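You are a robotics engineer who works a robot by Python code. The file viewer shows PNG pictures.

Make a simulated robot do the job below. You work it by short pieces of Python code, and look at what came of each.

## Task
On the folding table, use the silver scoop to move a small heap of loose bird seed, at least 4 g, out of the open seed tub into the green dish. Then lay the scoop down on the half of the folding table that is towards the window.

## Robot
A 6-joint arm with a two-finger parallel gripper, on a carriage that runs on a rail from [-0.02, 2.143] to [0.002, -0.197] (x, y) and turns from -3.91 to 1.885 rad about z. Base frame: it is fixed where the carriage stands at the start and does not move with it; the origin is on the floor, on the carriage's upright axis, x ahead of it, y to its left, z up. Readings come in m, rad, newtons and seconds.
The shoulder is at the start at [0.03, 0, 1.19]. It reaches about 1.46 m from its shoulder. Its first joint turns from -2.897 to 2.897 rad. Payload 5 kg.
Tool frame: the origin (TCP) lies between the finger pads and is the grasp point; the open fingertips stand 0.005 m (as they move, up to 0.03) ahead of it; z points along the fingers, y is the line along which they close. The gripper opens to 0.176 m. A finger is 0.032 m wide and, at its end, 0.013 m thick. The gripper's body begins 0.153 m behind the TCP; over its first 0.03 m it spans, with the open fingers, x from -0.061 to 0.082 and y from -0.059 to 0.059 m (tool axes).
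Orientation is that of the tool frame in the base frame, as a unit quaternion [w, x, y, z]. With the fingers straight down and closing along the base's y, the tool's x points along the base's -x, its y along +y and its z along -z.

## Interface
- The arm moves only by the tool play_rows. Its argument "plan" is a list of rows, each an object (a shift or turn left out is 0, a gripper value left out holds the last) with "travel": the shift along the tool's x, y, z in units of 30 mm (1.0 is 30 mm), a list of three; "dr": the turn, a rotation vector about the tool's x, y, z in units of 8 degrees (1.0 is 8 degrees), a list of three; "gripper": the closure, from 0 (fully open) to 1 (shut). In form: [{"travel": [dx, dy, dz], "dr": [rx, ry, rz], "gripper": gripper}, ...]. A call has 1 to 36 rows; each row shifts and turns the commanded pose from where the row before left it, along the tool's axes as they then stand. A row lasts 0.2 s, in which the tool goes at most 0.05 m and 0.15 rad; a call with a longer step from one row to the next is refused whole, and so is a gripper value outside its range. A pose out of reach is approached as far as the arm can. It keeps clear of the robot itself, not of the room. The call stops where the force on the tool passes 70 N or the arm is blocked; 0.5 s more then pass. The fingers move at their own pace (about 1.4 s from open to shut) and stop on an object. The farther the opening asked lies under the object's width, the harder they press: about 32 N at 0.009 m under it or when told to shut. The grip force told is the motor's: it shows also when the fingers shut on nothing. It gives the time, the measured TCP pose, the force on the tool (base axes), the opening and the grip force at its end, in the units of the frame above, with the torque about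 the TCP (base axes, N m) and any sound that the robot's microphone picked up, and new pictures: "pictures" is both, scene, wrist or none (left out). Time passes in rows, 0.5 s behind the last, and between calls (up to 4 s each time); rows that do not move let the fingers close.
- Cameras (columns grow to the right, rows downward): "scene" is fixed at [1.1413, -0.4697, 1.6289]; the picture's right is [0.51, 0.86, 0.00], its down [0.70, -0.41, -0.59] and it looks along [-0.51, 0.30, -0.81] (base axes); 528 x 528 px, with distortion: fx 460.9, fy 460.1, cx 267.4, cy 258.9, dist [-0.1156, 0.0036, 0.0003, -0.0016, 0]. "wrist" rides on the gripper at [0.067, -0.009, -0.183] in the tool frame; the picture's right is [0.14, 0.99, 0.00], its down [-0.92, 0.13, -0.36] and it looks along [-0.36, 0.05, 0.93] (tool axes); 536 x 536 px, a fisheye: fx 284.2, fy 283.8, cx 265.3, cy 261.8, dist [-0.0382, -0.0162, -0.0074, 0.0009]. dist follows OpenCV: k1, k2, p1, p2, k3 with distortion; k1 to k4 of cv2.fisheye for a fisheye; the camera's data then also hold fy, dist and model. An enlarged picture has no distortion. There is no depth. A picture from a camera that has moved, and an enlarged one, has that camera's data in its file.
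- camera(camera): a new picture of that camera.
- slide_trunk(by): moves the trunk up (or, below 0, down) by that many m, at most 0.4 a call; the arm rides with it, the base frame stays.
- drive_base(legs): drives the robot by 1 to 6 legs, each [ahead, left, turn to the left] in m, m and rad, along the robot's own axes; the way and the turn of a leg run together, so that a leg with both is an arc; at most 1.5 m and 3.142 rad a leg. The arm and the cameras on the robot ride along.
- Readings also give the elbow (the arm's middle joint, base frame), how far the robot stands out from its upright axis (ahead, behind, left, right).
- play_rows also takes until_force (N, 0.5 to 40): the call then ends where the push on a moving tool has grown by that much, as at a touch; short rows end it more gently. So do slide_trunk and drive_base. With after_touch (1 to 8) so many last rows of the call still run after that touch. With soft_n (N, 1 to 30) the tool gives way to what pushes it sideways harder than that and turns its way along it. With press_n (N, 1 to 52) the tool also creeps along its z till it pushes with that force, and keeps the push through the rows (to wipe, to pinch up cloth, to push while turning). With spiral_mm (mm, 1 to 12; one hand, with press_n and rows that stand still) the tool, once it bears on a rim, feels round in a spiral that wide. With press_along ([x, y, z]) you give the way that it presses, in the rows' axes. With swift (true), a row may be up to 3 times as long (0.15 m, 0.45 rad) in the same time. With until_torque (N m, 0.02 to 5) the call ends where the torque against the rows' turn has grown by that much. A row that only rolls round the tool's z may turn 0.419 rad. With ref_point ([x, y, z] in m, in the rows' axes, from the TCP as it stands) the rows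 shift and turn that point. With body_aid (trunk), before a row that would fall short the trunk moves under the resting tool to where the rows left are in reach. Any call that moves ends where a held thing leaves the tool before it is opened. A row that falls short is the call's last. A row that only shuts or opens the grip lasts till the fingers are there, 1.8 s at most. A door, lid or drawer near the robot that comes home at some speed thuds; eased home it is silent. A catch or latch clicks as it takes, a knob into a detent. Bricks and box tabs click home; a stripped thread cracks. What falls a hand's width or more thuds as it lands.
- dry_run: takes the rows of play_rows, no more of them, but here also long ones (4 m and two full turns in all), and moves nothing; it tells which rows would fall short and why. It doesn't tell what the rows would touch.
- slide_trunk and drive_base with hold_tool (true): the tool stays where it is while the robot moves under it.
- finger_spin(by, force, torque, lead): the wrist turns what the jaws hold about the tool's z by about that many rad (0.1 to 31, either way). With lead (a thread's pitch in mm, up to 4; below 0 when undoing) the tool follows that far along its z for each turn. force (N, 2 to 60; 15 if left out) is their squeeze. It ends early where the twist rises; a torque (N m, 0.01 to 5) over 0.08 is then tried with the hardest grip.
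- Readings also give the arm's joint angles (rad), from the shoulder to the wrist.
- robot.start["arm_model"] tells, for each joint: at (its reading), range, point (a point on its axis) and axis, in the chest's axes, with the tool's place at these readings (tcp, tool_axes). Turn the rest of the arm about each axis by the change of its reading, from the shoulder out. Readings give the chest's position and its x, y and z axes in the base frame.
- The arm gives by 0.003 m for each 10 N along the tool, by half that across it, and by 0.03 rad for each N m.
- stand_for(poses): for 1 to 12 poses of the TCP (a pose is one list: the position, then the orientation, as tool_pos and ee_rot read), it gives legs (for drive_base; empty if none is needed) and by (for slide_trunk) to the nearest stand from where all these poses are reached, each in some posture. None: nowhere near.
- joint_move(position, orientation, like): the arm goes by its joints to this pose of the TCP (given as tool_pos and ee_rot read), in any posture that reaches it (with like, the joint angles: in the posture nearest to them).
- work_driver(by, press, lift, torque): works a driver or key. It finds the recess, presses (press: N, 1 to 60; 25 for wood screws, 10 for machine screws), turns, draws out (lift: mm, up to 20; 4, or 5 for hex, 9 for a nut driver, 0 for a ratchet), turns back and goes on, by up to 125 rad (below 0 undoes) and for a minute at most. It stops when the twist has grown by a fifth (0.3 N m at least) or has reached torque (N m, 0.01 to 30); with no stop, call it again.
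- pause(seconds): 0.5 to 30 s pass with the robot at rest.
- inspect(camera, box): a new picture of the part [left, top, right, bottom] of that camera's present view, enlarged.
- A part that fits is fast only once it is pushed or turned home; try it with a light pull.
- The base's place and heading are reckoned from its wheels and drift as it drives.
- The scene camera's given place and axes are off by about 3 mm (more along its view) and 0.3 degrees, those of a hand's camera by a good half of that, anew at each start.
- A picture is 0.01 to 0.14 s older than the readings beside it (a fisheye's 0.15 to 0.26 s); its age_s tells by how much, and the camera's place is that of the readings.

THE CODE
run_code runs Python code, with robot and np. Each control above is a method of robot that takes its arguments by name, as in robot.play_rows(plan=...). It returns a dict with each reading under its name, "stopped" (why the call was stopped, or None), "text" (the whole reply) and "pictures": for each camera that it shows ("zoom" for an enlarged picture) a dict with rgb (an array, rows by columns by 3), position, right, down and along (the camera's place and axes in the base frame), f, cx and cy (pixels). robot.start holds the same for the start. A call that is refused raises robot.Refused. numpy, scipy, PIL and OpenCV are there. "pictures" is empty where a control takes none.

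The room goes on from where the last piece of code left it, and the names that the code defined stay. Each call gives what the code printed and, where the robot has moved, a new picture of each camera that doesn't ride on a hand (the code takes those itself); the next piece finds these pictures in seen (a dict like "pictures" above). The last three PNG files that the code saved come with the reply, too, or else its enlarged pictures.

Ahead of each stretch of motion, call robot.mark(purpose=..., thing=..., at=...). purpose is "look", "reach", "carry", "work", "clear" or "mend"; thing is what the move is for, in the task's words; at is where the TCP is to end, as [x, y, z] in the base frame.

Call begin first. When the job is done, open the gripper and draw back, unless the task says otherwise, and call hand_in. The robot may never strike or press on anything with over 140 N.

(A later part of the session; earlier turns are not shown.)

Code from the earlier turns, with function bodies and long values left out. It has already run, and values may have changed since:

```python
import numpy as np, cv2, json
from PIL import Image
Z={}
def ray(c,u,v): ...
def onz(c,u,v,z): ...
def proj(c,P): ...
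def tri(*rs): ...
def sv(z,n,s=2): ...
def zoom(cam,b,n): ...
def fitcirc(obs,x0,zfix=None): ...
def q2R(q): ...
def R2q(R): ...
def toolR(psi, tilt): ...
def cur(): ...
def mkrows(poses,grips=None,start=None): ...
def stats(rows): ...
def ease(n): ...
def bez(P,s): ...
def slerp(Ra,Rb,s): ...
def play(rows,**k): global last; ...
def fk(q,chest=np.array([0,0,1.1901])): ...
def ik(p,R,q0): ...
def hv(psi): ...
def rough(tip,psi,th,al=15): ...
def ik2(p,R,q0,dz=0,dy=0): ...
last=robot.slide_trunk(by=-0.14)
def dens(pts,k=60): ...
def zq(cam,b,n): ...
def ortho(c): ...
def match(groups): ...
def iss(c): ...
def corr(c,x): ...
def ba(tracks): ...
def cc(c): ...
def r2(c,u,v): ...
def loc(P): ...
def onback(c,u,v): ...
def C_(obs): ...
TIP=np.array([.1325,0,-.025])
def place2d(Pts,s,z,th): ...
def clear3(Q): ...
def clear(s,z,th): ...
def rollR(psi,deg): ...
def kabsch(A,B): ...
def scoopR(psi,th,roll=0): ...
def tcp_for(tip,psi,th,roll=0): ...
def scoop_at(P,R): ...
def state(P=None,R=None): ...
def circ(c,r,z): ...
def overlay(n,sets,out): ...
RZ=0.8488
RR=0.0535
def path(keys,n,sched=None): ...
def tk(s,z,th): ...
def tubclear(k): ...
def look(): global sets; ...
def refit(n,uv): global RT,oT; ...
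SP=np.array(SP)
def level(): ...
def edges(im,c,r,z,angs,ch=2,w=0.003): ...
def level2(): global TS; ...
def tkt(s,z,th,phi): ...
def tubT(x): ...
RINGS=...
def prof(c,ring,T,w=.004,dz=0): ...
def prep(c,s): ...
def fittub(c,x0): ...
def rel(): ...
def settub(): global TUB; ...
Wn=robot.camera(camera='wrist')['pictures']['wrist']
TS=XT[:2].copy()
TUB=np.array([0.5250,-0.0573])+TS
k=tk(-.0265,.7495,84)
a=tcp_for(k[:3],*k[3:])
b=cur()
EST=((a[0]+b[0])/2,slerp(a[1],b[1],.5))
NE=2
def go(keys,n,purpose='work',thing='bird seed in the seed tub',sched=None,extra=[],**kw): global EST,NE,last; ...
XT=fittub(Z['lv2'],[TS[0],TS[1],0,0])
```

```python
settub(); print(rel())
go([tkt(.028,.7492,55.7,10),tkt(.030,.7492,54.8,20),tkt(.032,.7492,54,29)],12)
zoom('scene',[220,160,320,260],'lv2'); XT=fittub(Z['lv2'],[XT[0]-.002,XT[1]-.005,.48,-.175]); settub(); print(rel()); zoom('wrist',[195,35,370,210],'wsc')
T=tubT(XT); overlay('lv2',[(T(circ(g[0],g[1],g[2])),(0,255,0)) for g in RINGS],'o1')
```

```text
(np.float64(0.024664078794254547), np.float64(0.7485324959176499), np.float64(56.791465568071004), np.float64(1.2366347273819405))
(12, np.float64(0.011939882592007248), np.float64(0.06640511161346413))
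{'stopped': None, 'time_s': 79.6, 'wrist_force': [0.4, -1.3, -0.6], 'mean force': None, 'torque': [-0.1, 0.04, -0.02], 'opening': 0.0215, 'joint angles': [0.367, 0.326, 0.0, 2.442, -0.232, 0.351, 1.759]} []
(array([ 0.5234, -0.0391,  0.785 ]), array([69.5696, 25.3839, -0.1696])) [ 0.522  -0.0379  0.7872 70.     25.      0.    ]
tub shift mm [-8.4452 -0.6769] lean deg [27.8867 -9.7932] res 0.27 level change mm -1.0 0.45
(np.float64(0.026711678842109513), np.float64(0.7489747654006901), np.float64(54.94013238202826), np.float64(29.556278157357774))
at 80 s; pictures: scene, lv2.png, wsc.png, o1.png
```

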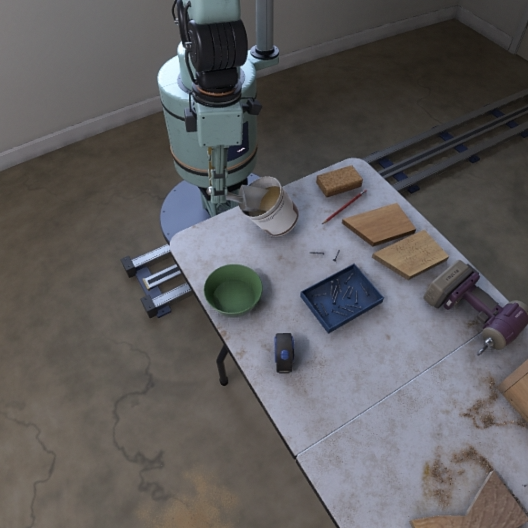

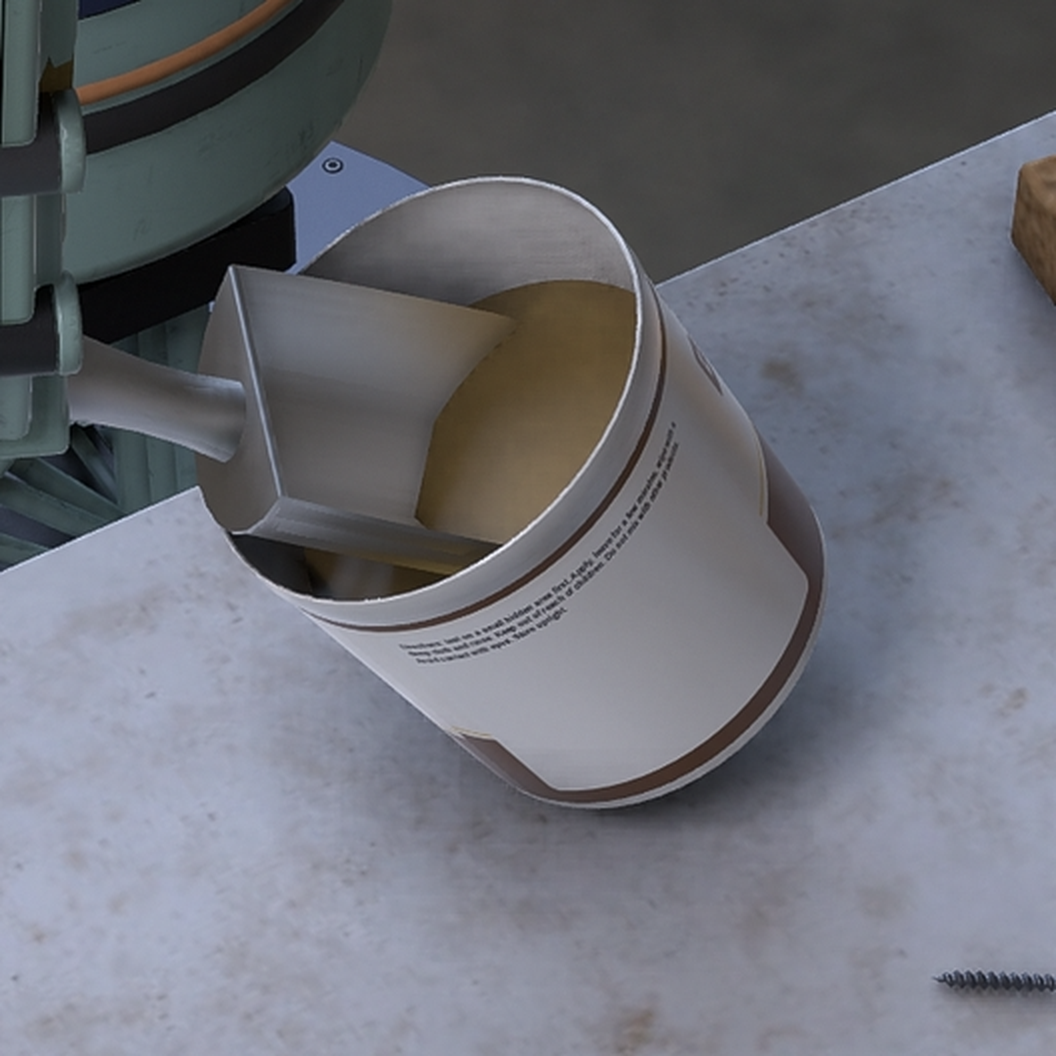

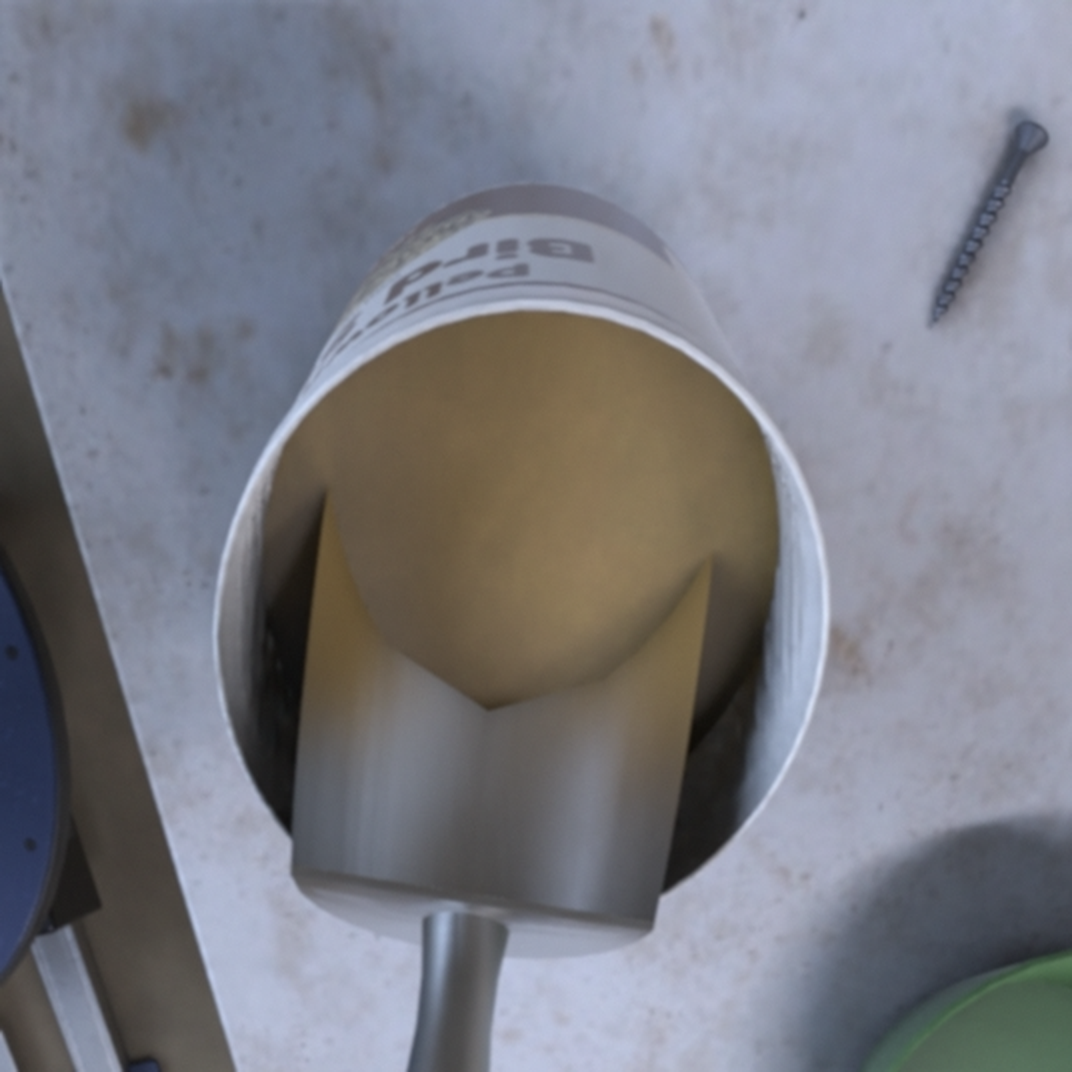

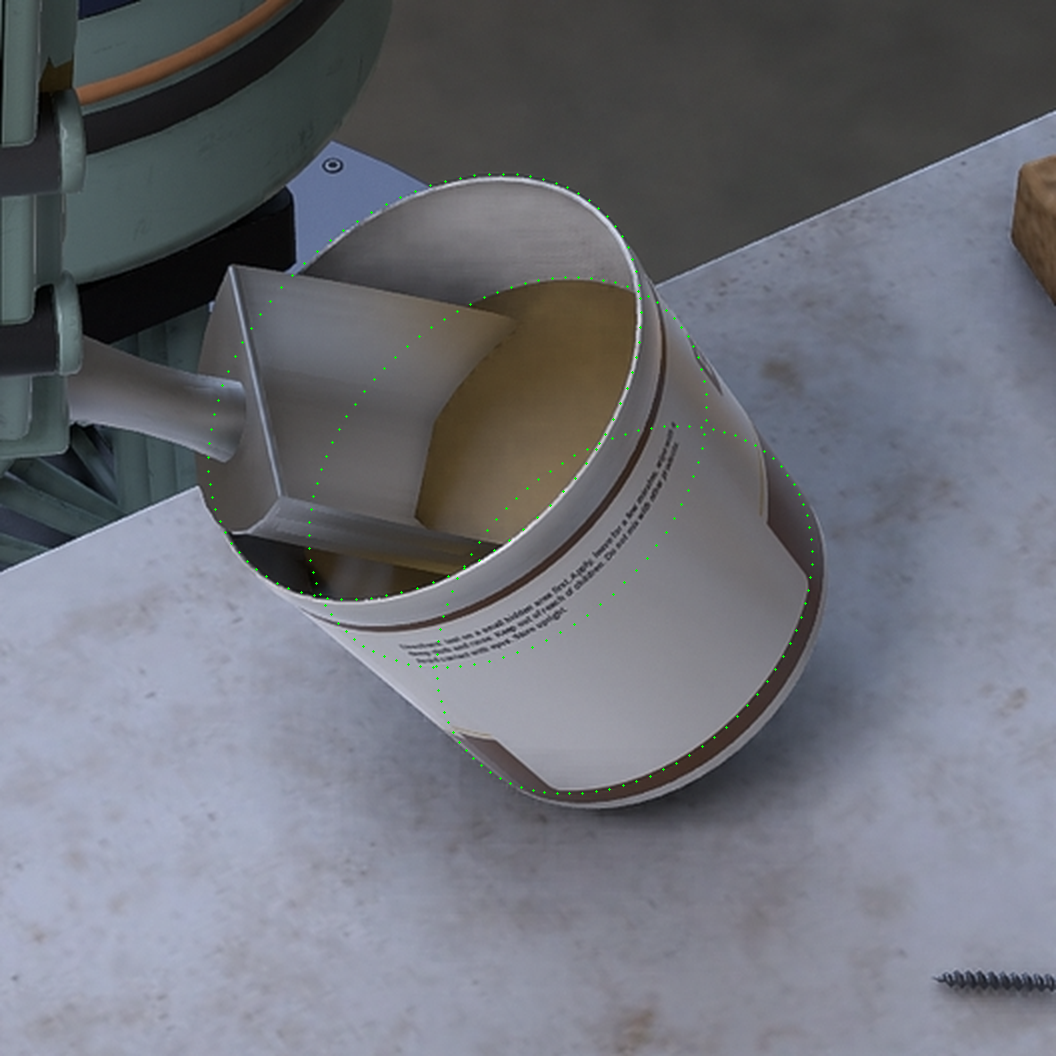

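```python
def threl(s,z): return np.degrees(np.arctan2(RZ-z,s+RR)+np.arcsin(.009/np.hypot(RZ-z,s+RR)))
def tw(s,z,phi): return tkt(s,z,threl(s,z),phi)
def tw2(s,z,th): return tkt(s,z,threl(s,z),threl(s,z)-th)
EXIT=lambda:[tw(.032,.7515,29.5),tw(.0365,.762,29.5),tw(.040,.778,29),tw(.043,.795,27),tw2(.0445,.815,2),tw2(.044,.835,2),tw2(.042,.8545,2),tk(.040,.878,-3)]
keys=EXIT(); print(np.array(keys))
go(keys,22)
zoom('wrist',[195,35,370,210],'wsc'); zoom('scene',[235,160,335,260],'lv2'); XT=fittub(Z['lv2'],[*(TUB-[0.5250,-0.0573]),0,0])
```

```text
[[ 0.5246 -0.0359  0.7897 70.     23.1777  0.    ]
 [ 0.5242 -0.0371  0.8011 70.     18.5907  0.    ]
 [ 0.5227 -0.041   0.8162 70.     12.5348  0.    ]
 [ 0.5219 -0.0434  0.8306 70.      6.8127  0.    ]
 [ 0.5223 -0.0421  0.8444 70.      2.      0.    ]
 [ 0.5269 -0.0295  0.8512 70.      2.      0.    ]
 [ 0.5331 -0.0126  0.8545 70.      2.      0.    ]
 [ 0.5324 -0.0145  0.878  70.     -3.      0.    ]]
(22, np.float64(0.011222019804309518), np.float64(0.05172873083180334))
{'stopped': None, 'time_s': 85.2, 'wrist_force': [0.0, -0.2, -0.9], 'mean force': None, 'torque': [-0.08, 0.05, -0.02], 'opening': 0.0215, 'joint angles': [0.712, 0.407, 0.0, 2.389, 0.745, 0.607, 0.525]} []
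(array([ 0.5323, -0.0156,  0.8771]), array([70.0511, -3.1655,  0.0083])) [ 0.5324 -0.0145  0.878  70.     -3.      0.    ]
tub shift mm [-4.5289  7.856 ] lean deg [0.0736 0.0148] res 0.28 level change mm -0.1 0.4
at 86 s; pictures: scene, wsc.png, lv2.png
```

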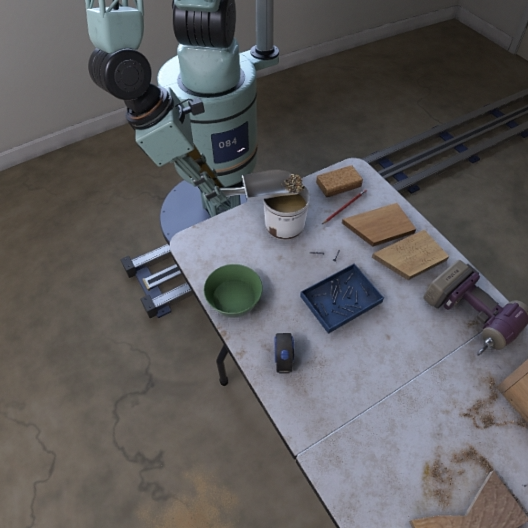

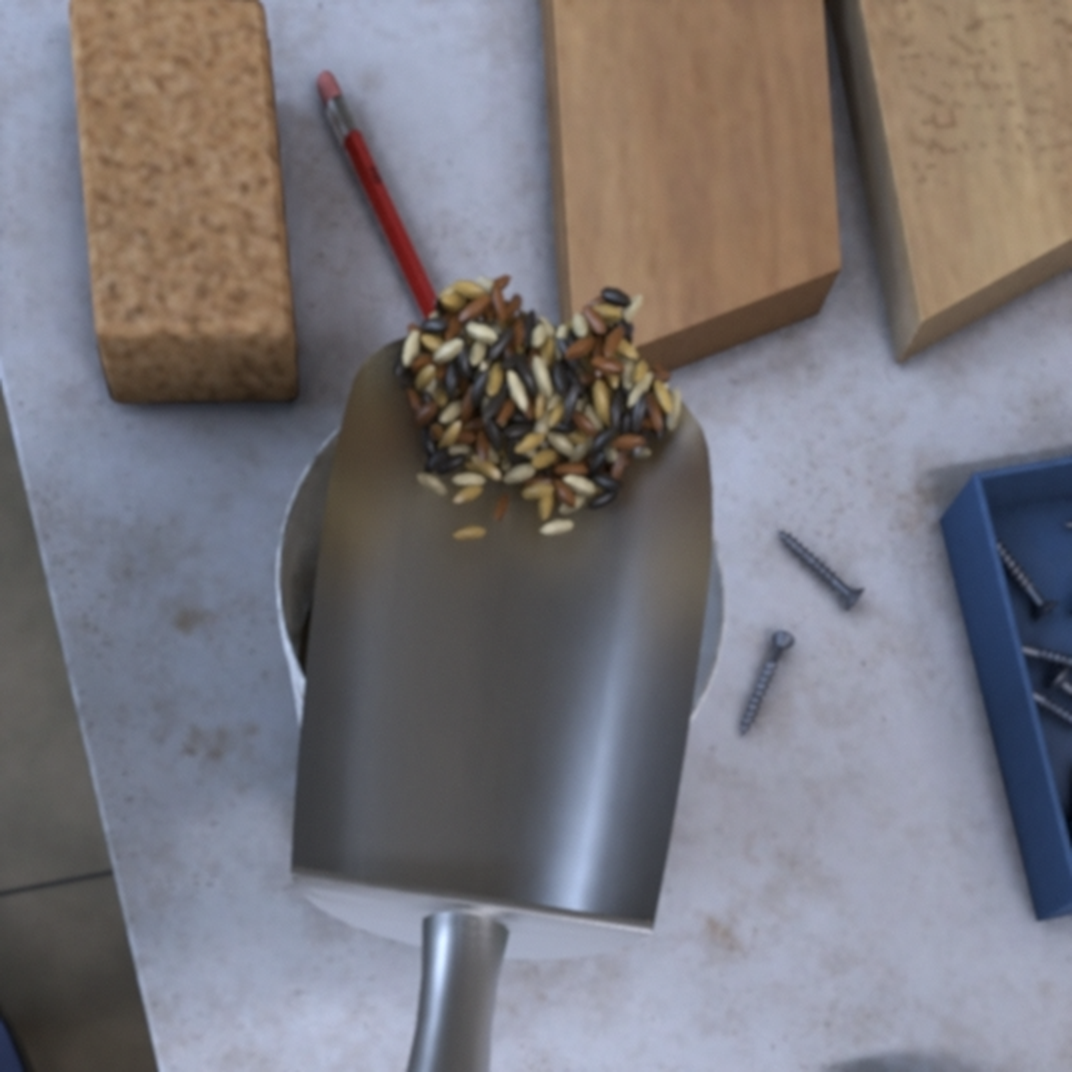

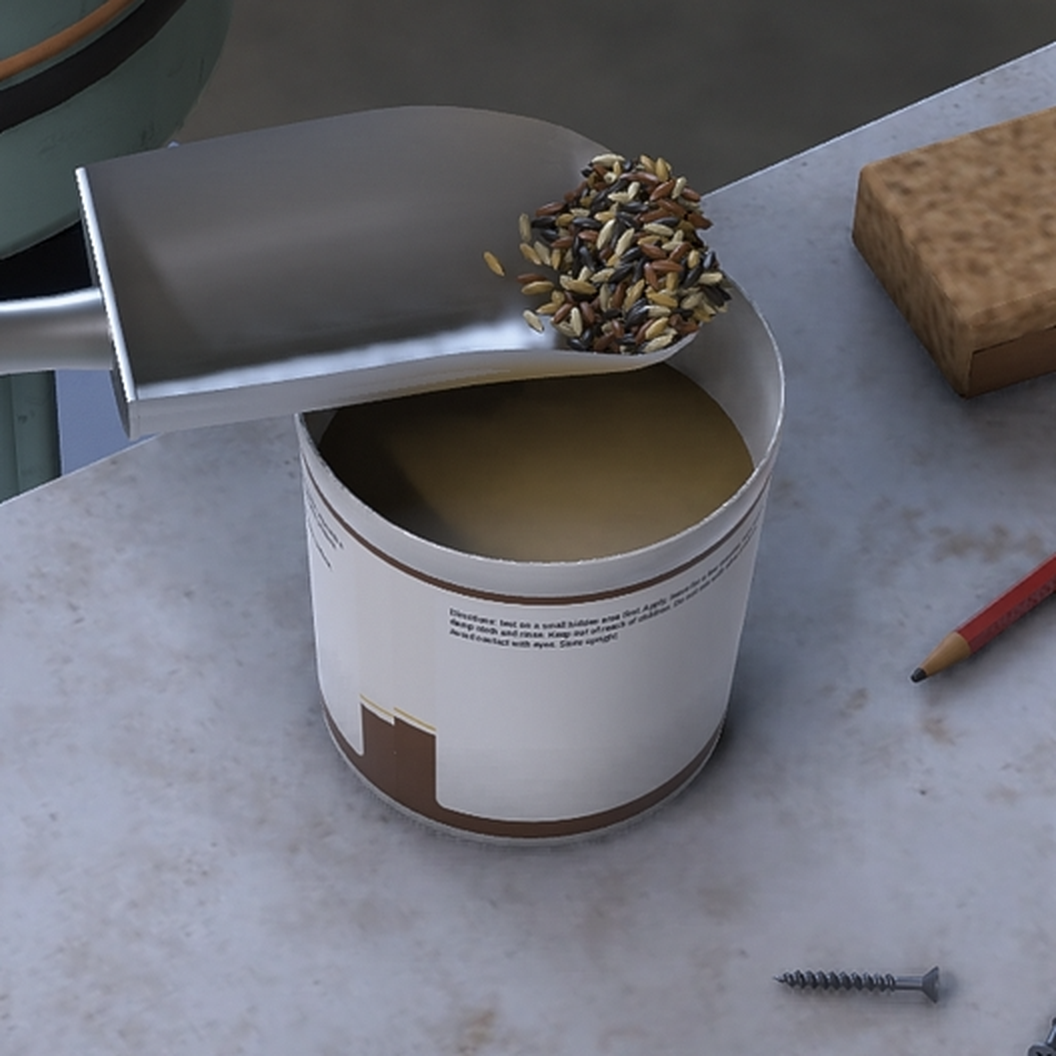

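```python
zoom('wrist',[240,42,325,127],'g1'); zoom('scene',[278,168,310,200],'g2')
```

```text
at 86 s; pictures: g1.png, g2.png
```

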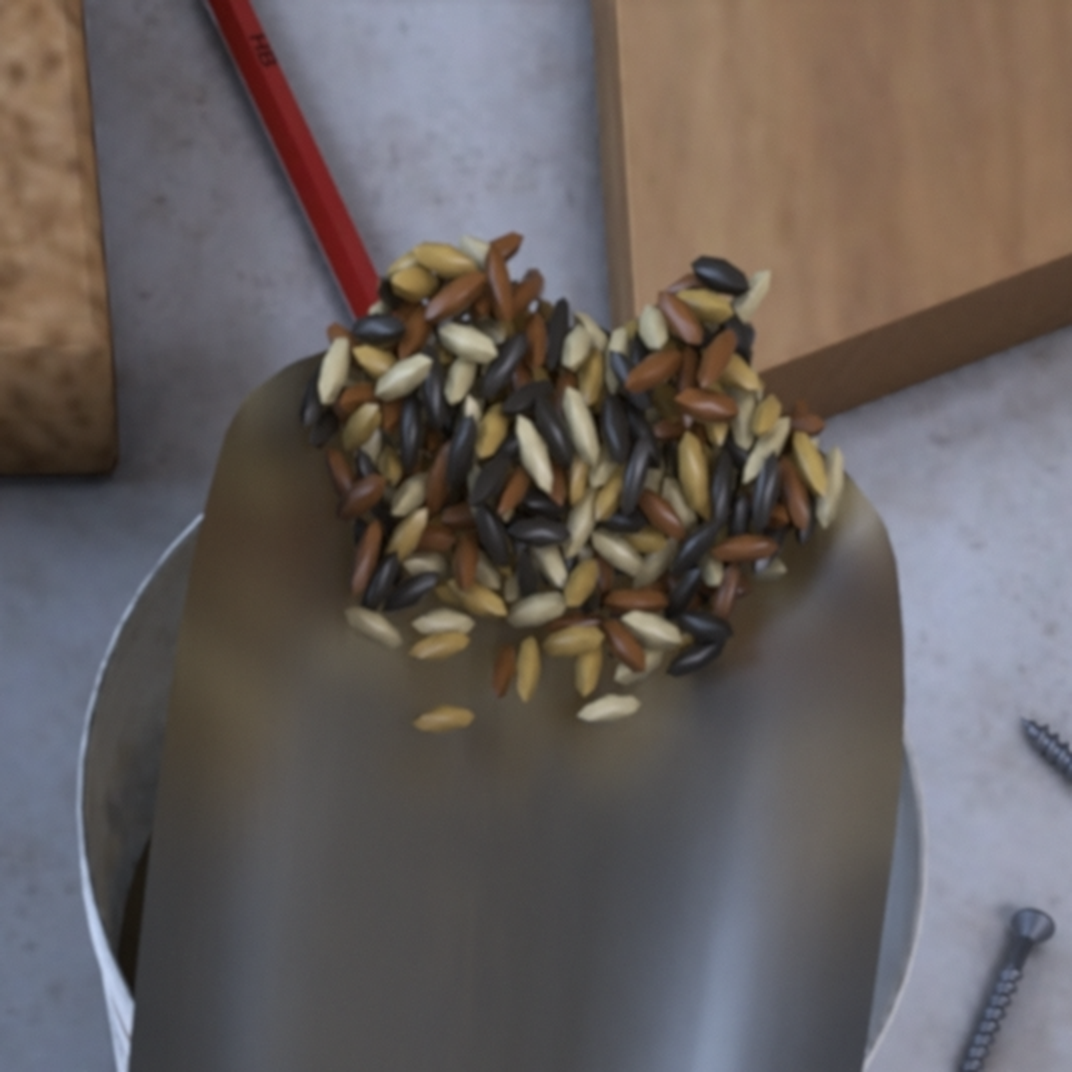

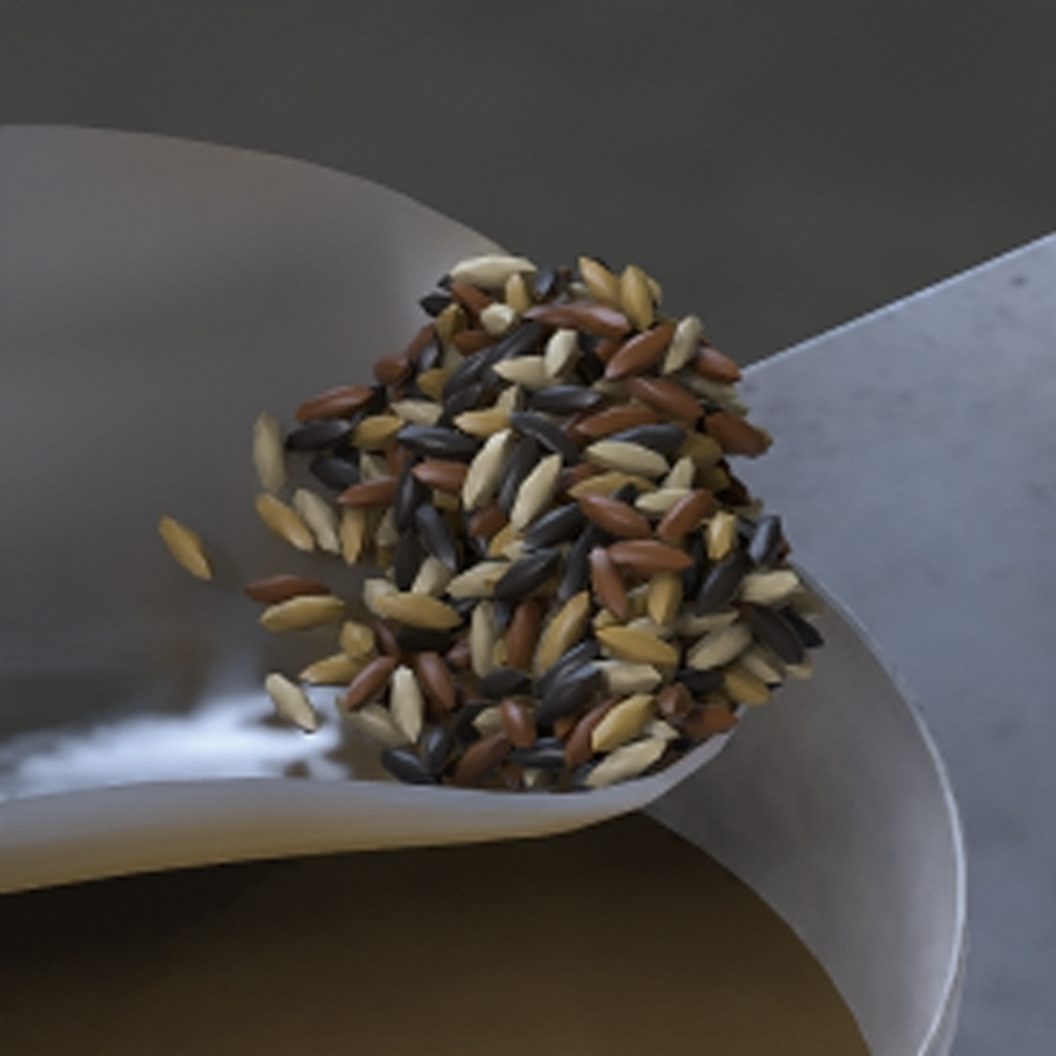

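```python
P,R=cur();o,S=scoop_at(P,R); H=[]
for a,b in [((444,718),(186,547)),((609,708),(291,702)),((374,627),(268,452)),((440,646),(286,522)),((504,670),(287,589)),((528,669),(302,613)),((366,560),(335,404)),((534,454),(488,470)),((580,427),(536,492)),((334,370),(493,269)),((404,377),(498,317)),((467,342),(560,354)),((456,296),(580,318)),((448,260),(636,296)),((500,283),(641,350)),((652,371),(615,516)),((706,404),(608,584)),((717,358),(650,556)),((680,318),(686,515)),((721,275),(765,541)),((693,477),(562,632)),((830,488),(624,764)),((810,464),(623,723)),((745,547),(518,721)),((653,630),(405,703)),((576,345),(627,457)),((536,531),(437,538)),((766,450),(637,646)),((752,296),(768,587))]:
    t=tri(r2(Z['g1'],*a),r2(Z['g2'],*b)); q_=S.T@(t[0]-o); print(np.round(q_*1e3,1),round(t[1][0]*1e3,2)); H.append(q_)
H=np.array(H)
from scipy.interpolate import LinearNDInterpolator
f_=LinearNDInterpolator(H[:,:2],H[:,2]); xx,yy=np.meshgrid(np.arange(.09,.14,.0005),np.arange(-.035,.035,.0005))
fl=np.maximum(-.0335+np.interp(np.abs(yy),[0,.019,.032,.037],[0,.0046,.0168,.0335]),np.interp(xx,[.11,.12,.126,.132],[-.0335,-.0325,-.030,-.027])+np.abs(yy)*.24)
hh=np.nan_to_num(np.clip(f_(xx,yy)+.0007-fl,0,1)); print('ml',hh.sum()*.25,'area cm2',(hh>0).sum()*.0025)
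```

```text
[ 87.2   9.7 -23.5] 0.1
[ 92.   -8.8 -23.9] 0.07
[ 95.9  18.9 -23.8] 0.1
[ 95.7  11.2 -24.3] 0.19
[ 94.2   3.7 -24.1] 0.16
[ 94.9   1.  -24.3] 0.12
[101.8  20.8 -21.8] 0.29
[111.1   4.  -14.8] 0.08
[114.   -0.5 -13.6] 0.13
[116.5  26.7 -15.5] 0.21
[115.2  19.1 -13.2] 0.15
[119.1  12.8 -12.1] 0.0
[121.3  14.5  -9.8] 0.3
[126.   16.1 -10.5] 0.17
[125.1  10.3 -10.8] 0.21
[119.   -7.2 -10.8] 0.08
[117.1 -13.6 -11.5] 0.08
[120.4 -13.7  -9.2] 0.1
[124.3  -9.3  -9.9] 0.08
[130.  -13.1 -10.2] 0.0
[113.2 -13.8 -16. ] 0.13
[114.8 -29.1 -15.8] 0.1
[115.4 -26.2 -14.1] 0.01
[108.  -20.8 -17.7] 0.08
[100.6 -12.4 -22.4] 0.1
[121.9   1.1 -13. ] 0.02
[106.6   2.3 -19.6] 0.07
[116.9 -20.5 -13.2] 1.47
[129.4 -17.  -11.3] 0.09
ml 21.72985190549246 area cm2 15.6075
at 86 s; pictures: none, as the robot has not moved
```

```python
TS=XT[:2].copy(); TUB=np.array([0.5250,-0.0573])+TS
DISH=np.array([0.6438,-0.2598])
def dk(s,z,th,psi=70): return np.r_[np.r_[DISH,z]+hv(psi)*s,psi,th,0]
def dishclear(k):
    Q=(SP-TIP)@scoopR(*k[3:]).T+k[:3]; r=np.hypot(*(Q[:,:2]-DISH).T); A=np.stack([r,Q[:,2]],1); best=1
    for a,b in (([0,.748],[.047,.748]),([.047,.748],[.063,.785])):
        a=np.array(a);b=np.array(b);t=np.clip((A-a)@(b-a)/((b-a)@(b-a)),0,1); best=min(best,np.linalg.norm(A-a-t[:,None]*(b-a),axis=1).min())
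    return best
k1=[tk(.022,.905,-11),np.r_[.590,-.135,.895,70,-11,0],dk(.022,.845,-6),dk(.012,.815,0)]
k2=[dk(.010,.784,17),dk(.005,.771,32),dk(-.002,.769,55),dk(-.006,.776,78)]
K=path([np.r_[state(*EST)]]+k1+k2,36); print([(round(float(abs(tubclear(k)))*1e3),round(float(dishclear(k))*1e3)) for k in K])
t=robot.dry_run(plan=mkrows([tcp_for(k[:3],*k[3:]) for k in K],start=EST))['text']; print(t)
if 'every row' in t:
    go(k1,17,purpose='carry',thing='bird seed to the green dish')
    zoom('wrist',[175,15,390,230],'wsc'); zoom('scene',[170,180,350,340],'g3')
```

```text
[(17, 141), (19, 142), (22, 143), (26, 144), (31, 144), (33, 143), (34, 138), (35, 130), (37, 120), (39, 109), (43, 98), (51, 88), (63, 81), (78, 76), (97, 69), (229, 64), (259, 58), (281, 50), (295, 41), (301, 27), (301, 17), (299, 13), (294, 12), (290, 13), (285, 16), (275, 21), (261, 21), (251, 21), (244, 21), (238, 22), (233, 23), (230, 25), (227, 26), (225, 27), (224, 28), (224, 28)]
every row is in reach
(17, np.float64(0.032708342459119785), np.float64(0.06056451506018005))
{'stopped': None, 'time_s': 89.5, 'wrist_force': [0.2, -0.2, -1.3], 'mean force': None, 'torque': [-0.18, 0.09, -0.01], 'opening': 0.0215, 'joint angles': [0.826, 0.682, 0.0, 1.88, 0.475, 0.785, 0.71]} []
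(array([ 0.6485, -0.2496,  0.8149]), array([70.1508,  0.2291,  0.2158])) [ 0.6479 -0.2485  0.815  70.      0.      0.    ]
at 90 s; pictures: scene, wsc.png, g3.png
```

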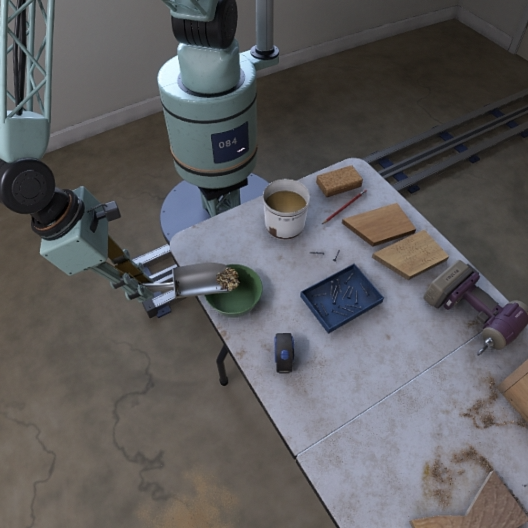

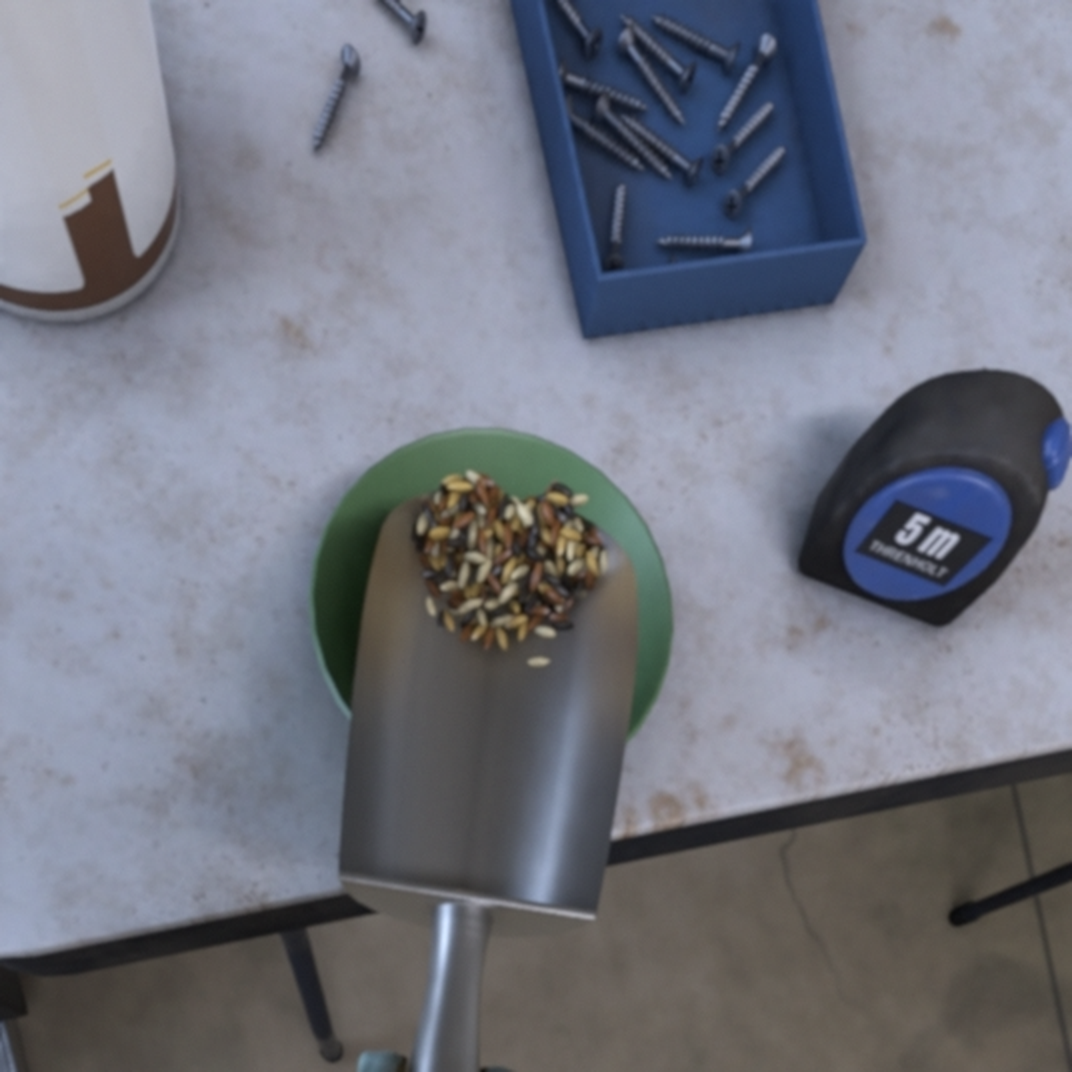

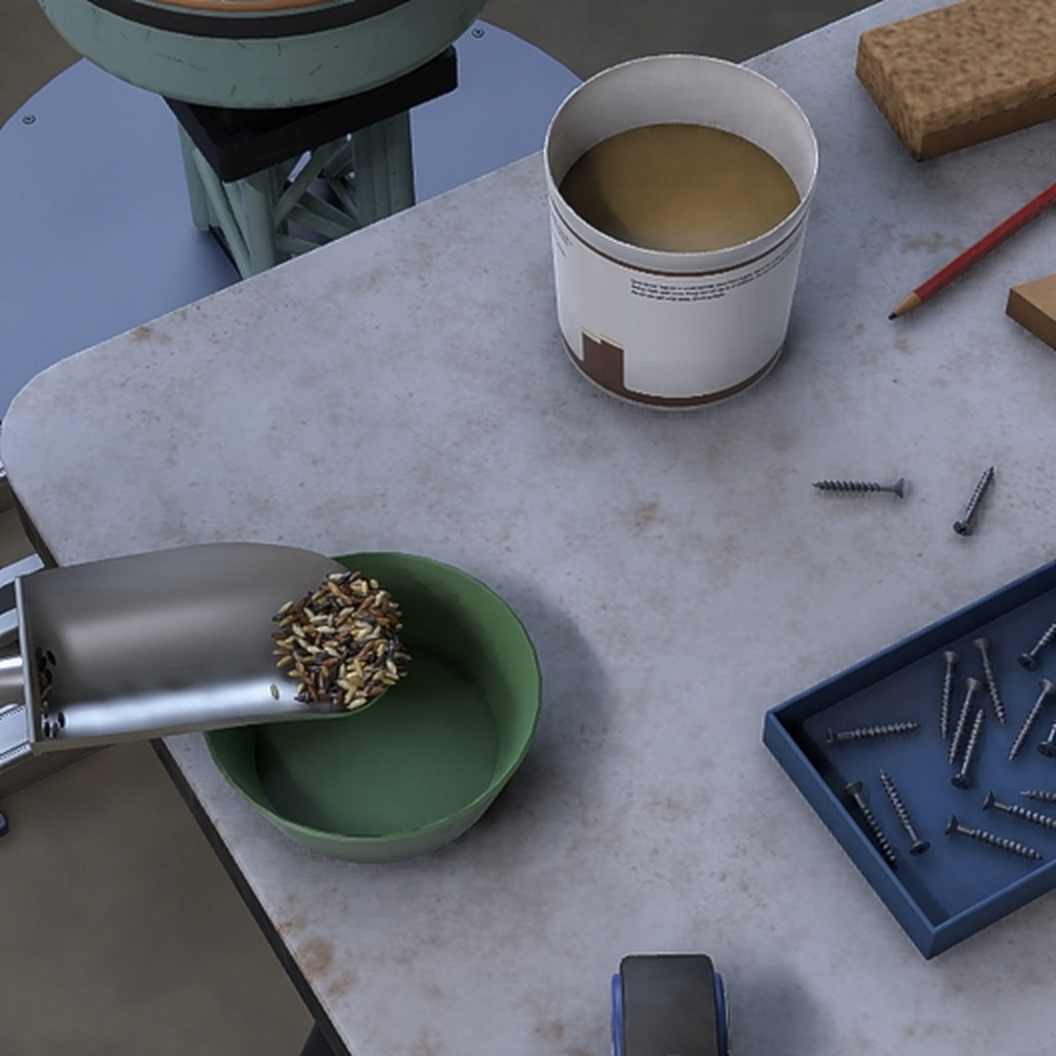

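```python
k2=[dk(.010,.784,17),dk(.005,.769,32),dk(-.002,.767,55),dk(-.006,.775,78)]
go(k2,20,purpose='work',thing='bird seed into the green dish')
zoom('wrist',[175,5,390,220],'wsc'); zoom('scene',[198,255,268,325],'g2'); zoom('scene',[160,180,350,370],'g3')
```

```text
(20, np.float64(0.019751967270564556), np.float64(0.10789949885330469))
{'stopped': None, 'time_s': 94.3, 'wrist_force': [0.6, 0.3, -0.8], 'mean force': None, 'torque': [0.05, 0.04, -0.05], 'opening': 0.0215, 'joint angles': [0.014, 0.644, 0.0, 1.988, -1.026, 1.215, 2.625]} []
(array([ 0.6417, -0.2658,  0.7728]), array([69.3451, 77.8645, -0.474 ])) [ 0.6417 -0.2654  0.775  70.     78.      0.    ]
at 95 s; pictures: scene, wsc.png, g2.png, g3.png
```

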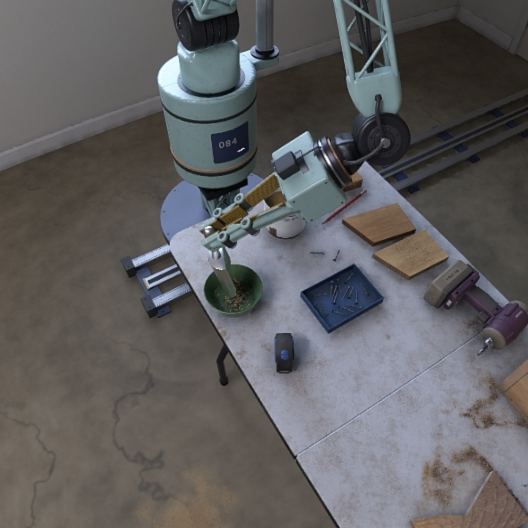

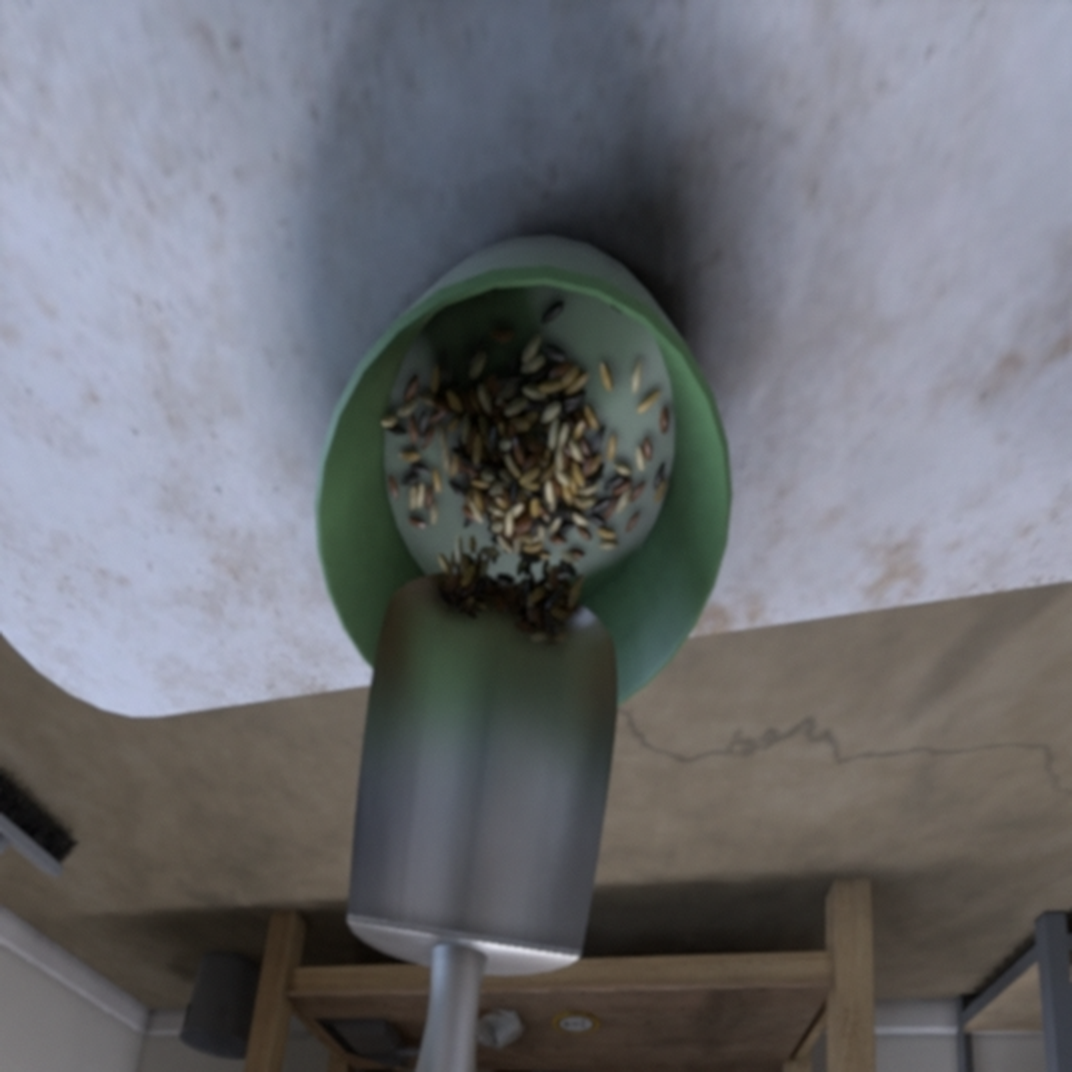

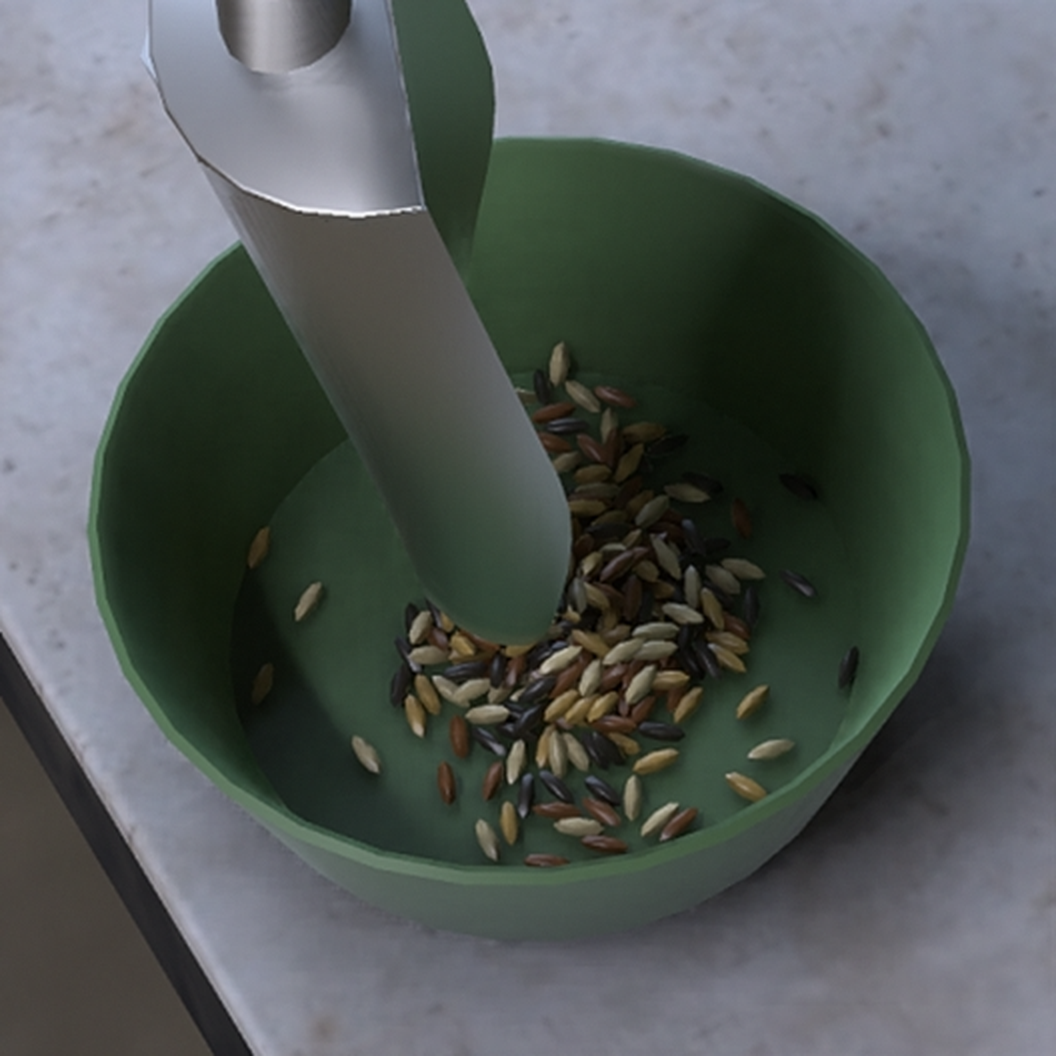

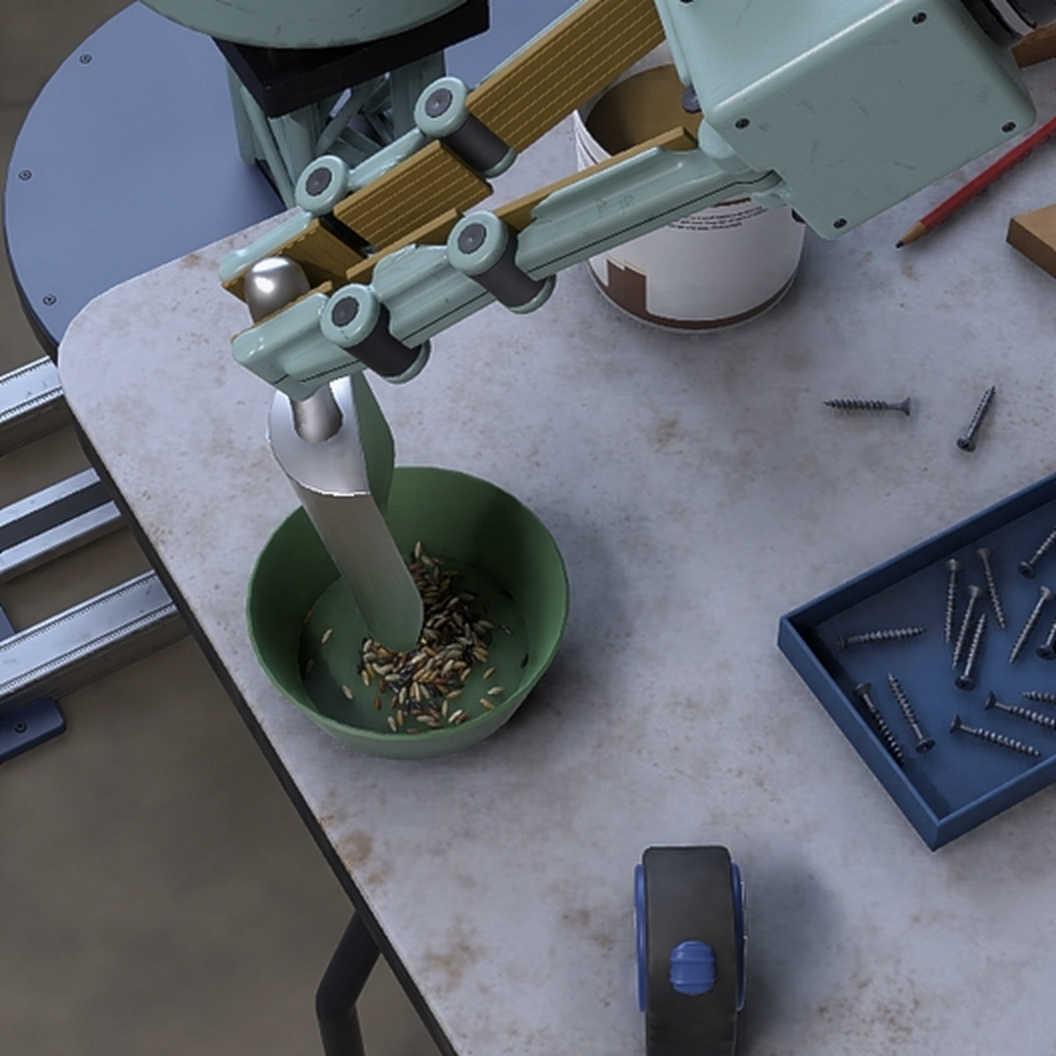

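```python
z=zoom('wrist',[238,52,322,136],'g1')
Image.open('g1.png').point(lambda x:255*(x/255)**.55).save('g1.png')
for psi in (70,80,90):
  for th in (100,110,120):
    k=dk(-.008,.778,th,psi); P,R=tcp_for(k[:3],*k[3:]); qq,e=ik2(P,R,np.array(last['joint angles']),-.14); print(psi,th,qq,P,'cam',P+R@[.095,0,-.19],'wrist',P+R@[0,0,-.333])
```

```text
70 100 [-0.1413  0.8494 -0.      1.8889 -1.0756  1.572   2.7735] [ 0.6632 -0.2059  0.9686] cam [ 0.7267 -0.0117  0.9105] wrist [0.7662 0.1047 1.0304]
70 110 [-0.1851  0.9617  0.      1.83   -1.0873  1.7262  2.8191] [ 0.6742 -0.1757  0.9544] cam [0.7331 0.0061 0.8617] wrist [0.7791 0.1403 0.9584]
70 120 [-0.2126  1.0787  0.      1.7647 -1.1008  1.8775  2.8539] [ 0.6842 -0.1483  0.9348] cam [0.7366 0.0156 0.8104] wrist [0.7876 0.1636 0.881 ]
80 100 [-0.1775  0.8073 -0.      2.036  -1.2088  1.4852  2.8491] [ 0.6536 -0.2034  0.9686] cam [ 0.6823 -0.0011  0.9105] wrist [0.701  0.1204 1.0304]
80 110 [-0.2287  0.9228 -0.      1.9899 -1.2023  1.6422  2.9143] [ 0.6591 -0.1717  0.9544] cam [0.6856 0.0175 0.8617] wrist [0.7076 0.1577 0.9584]
80 120 [-0.261   1.0443  0.      1.9327 -1.194   1.7963  2.9675] [ 0.6642 -0.143   0.9348] cam [0.6874 0.0275 0.8104] wrist [0.7119 0.1821 0.881 ]
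90 100 [-0.2033  0.7718  0.      2.1832 -1.365   1.4197  2.9467] [ 0.6436 -0.2025  0.9686] cam [0.6368 0.0017 0.9105] wrist [0.6341 0.1246 1.0304]
90 110 [-0.2626  0.8936 -0.      2.1494 -1.3365  1.5817  3.0317] [ 0.6436 -0.1704  0.9544] cam [0.6368 0.0206 0.8617] wrist [0.6341 0.1624 0.9584]
90 120 [-0.3005  1.0224 -0.      2.0988 -1.3023  1.7387  3.1026] [ 0.6436 -0.1413  0.9348] cam [0.6368 0.0307 0.8104] wrist [0.6341 0.1872 0.881 ]
at 95 s; pictures: g1.png
```

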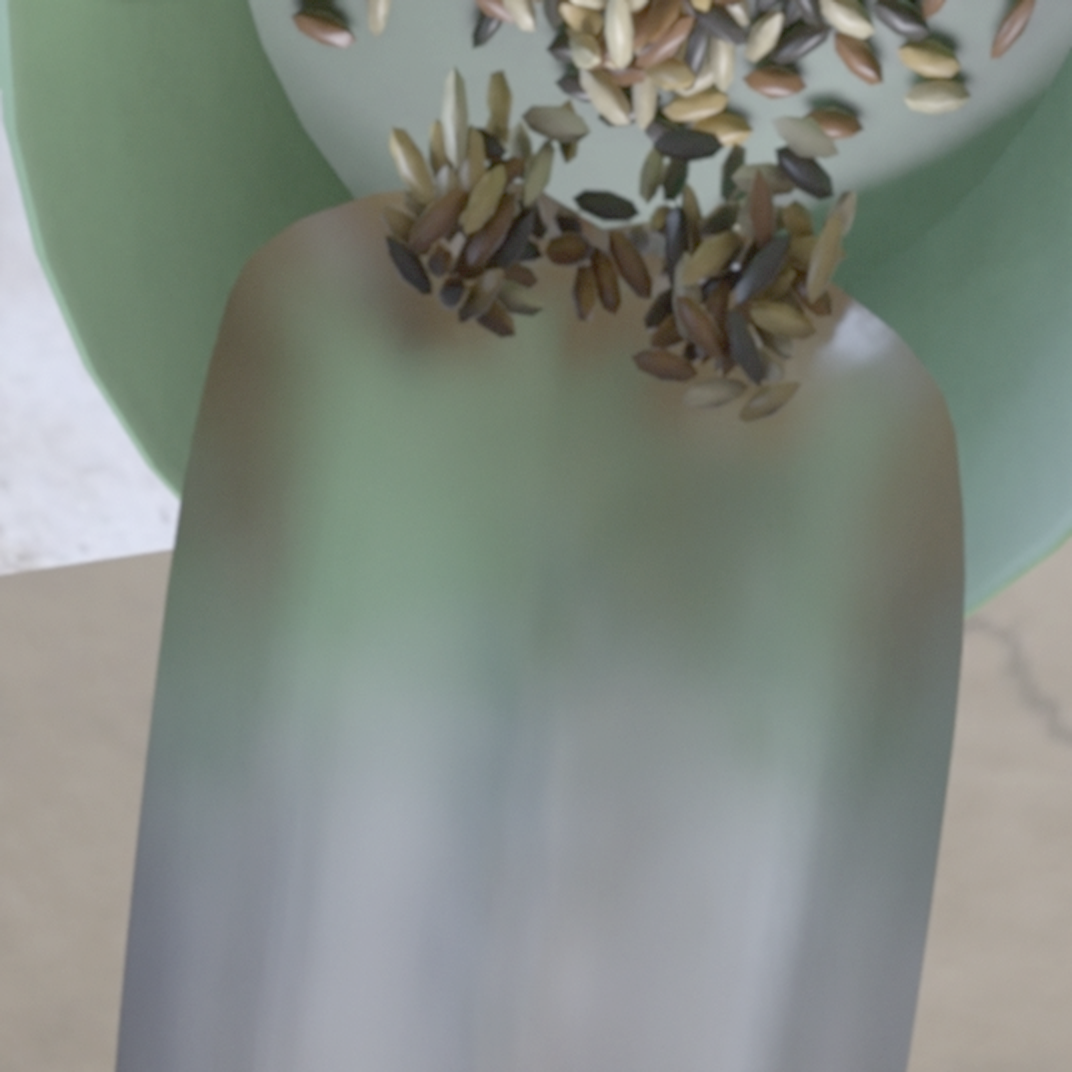

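```python
go([dk(-.008,.778,112)],7,purpose='work',thing='bird seed into the green dish')
zoom('wrist',[215,10,355,150],'g1'); Image.open('g1.png').point(lambda x:255*(x/255)**.6).save('g1.png'); zoom('scene',[198,255,268,325],'g2')
sv(robot.camera(camera='wrist')['pictures']['wrist'],'w5')
```

```text
(7, np.float64(0.024888783861832083), np.float64(0.12642023846821113))
{'stopped': None, 'time_s': 96.6, 'wrist_force': [0.2, -0.4, -1.2], 'mean force': None, 'torque': [0.04, -0.03, -0.03], 'opening': 0.0215, 'joint angles': [-0.192, 0.986, 0.0, 1.817, -1.089, 1.758, 2.827]} []
(array([ 0.6402, -0.2671,  0.7777]), array([-110.3586,   67.9925,  179.7782])) [  0.6411  -0.2673   0.778   70.     112.       0.    ]
at 97 s; pictures: scene, g1.png, g2.png, w5.png
```

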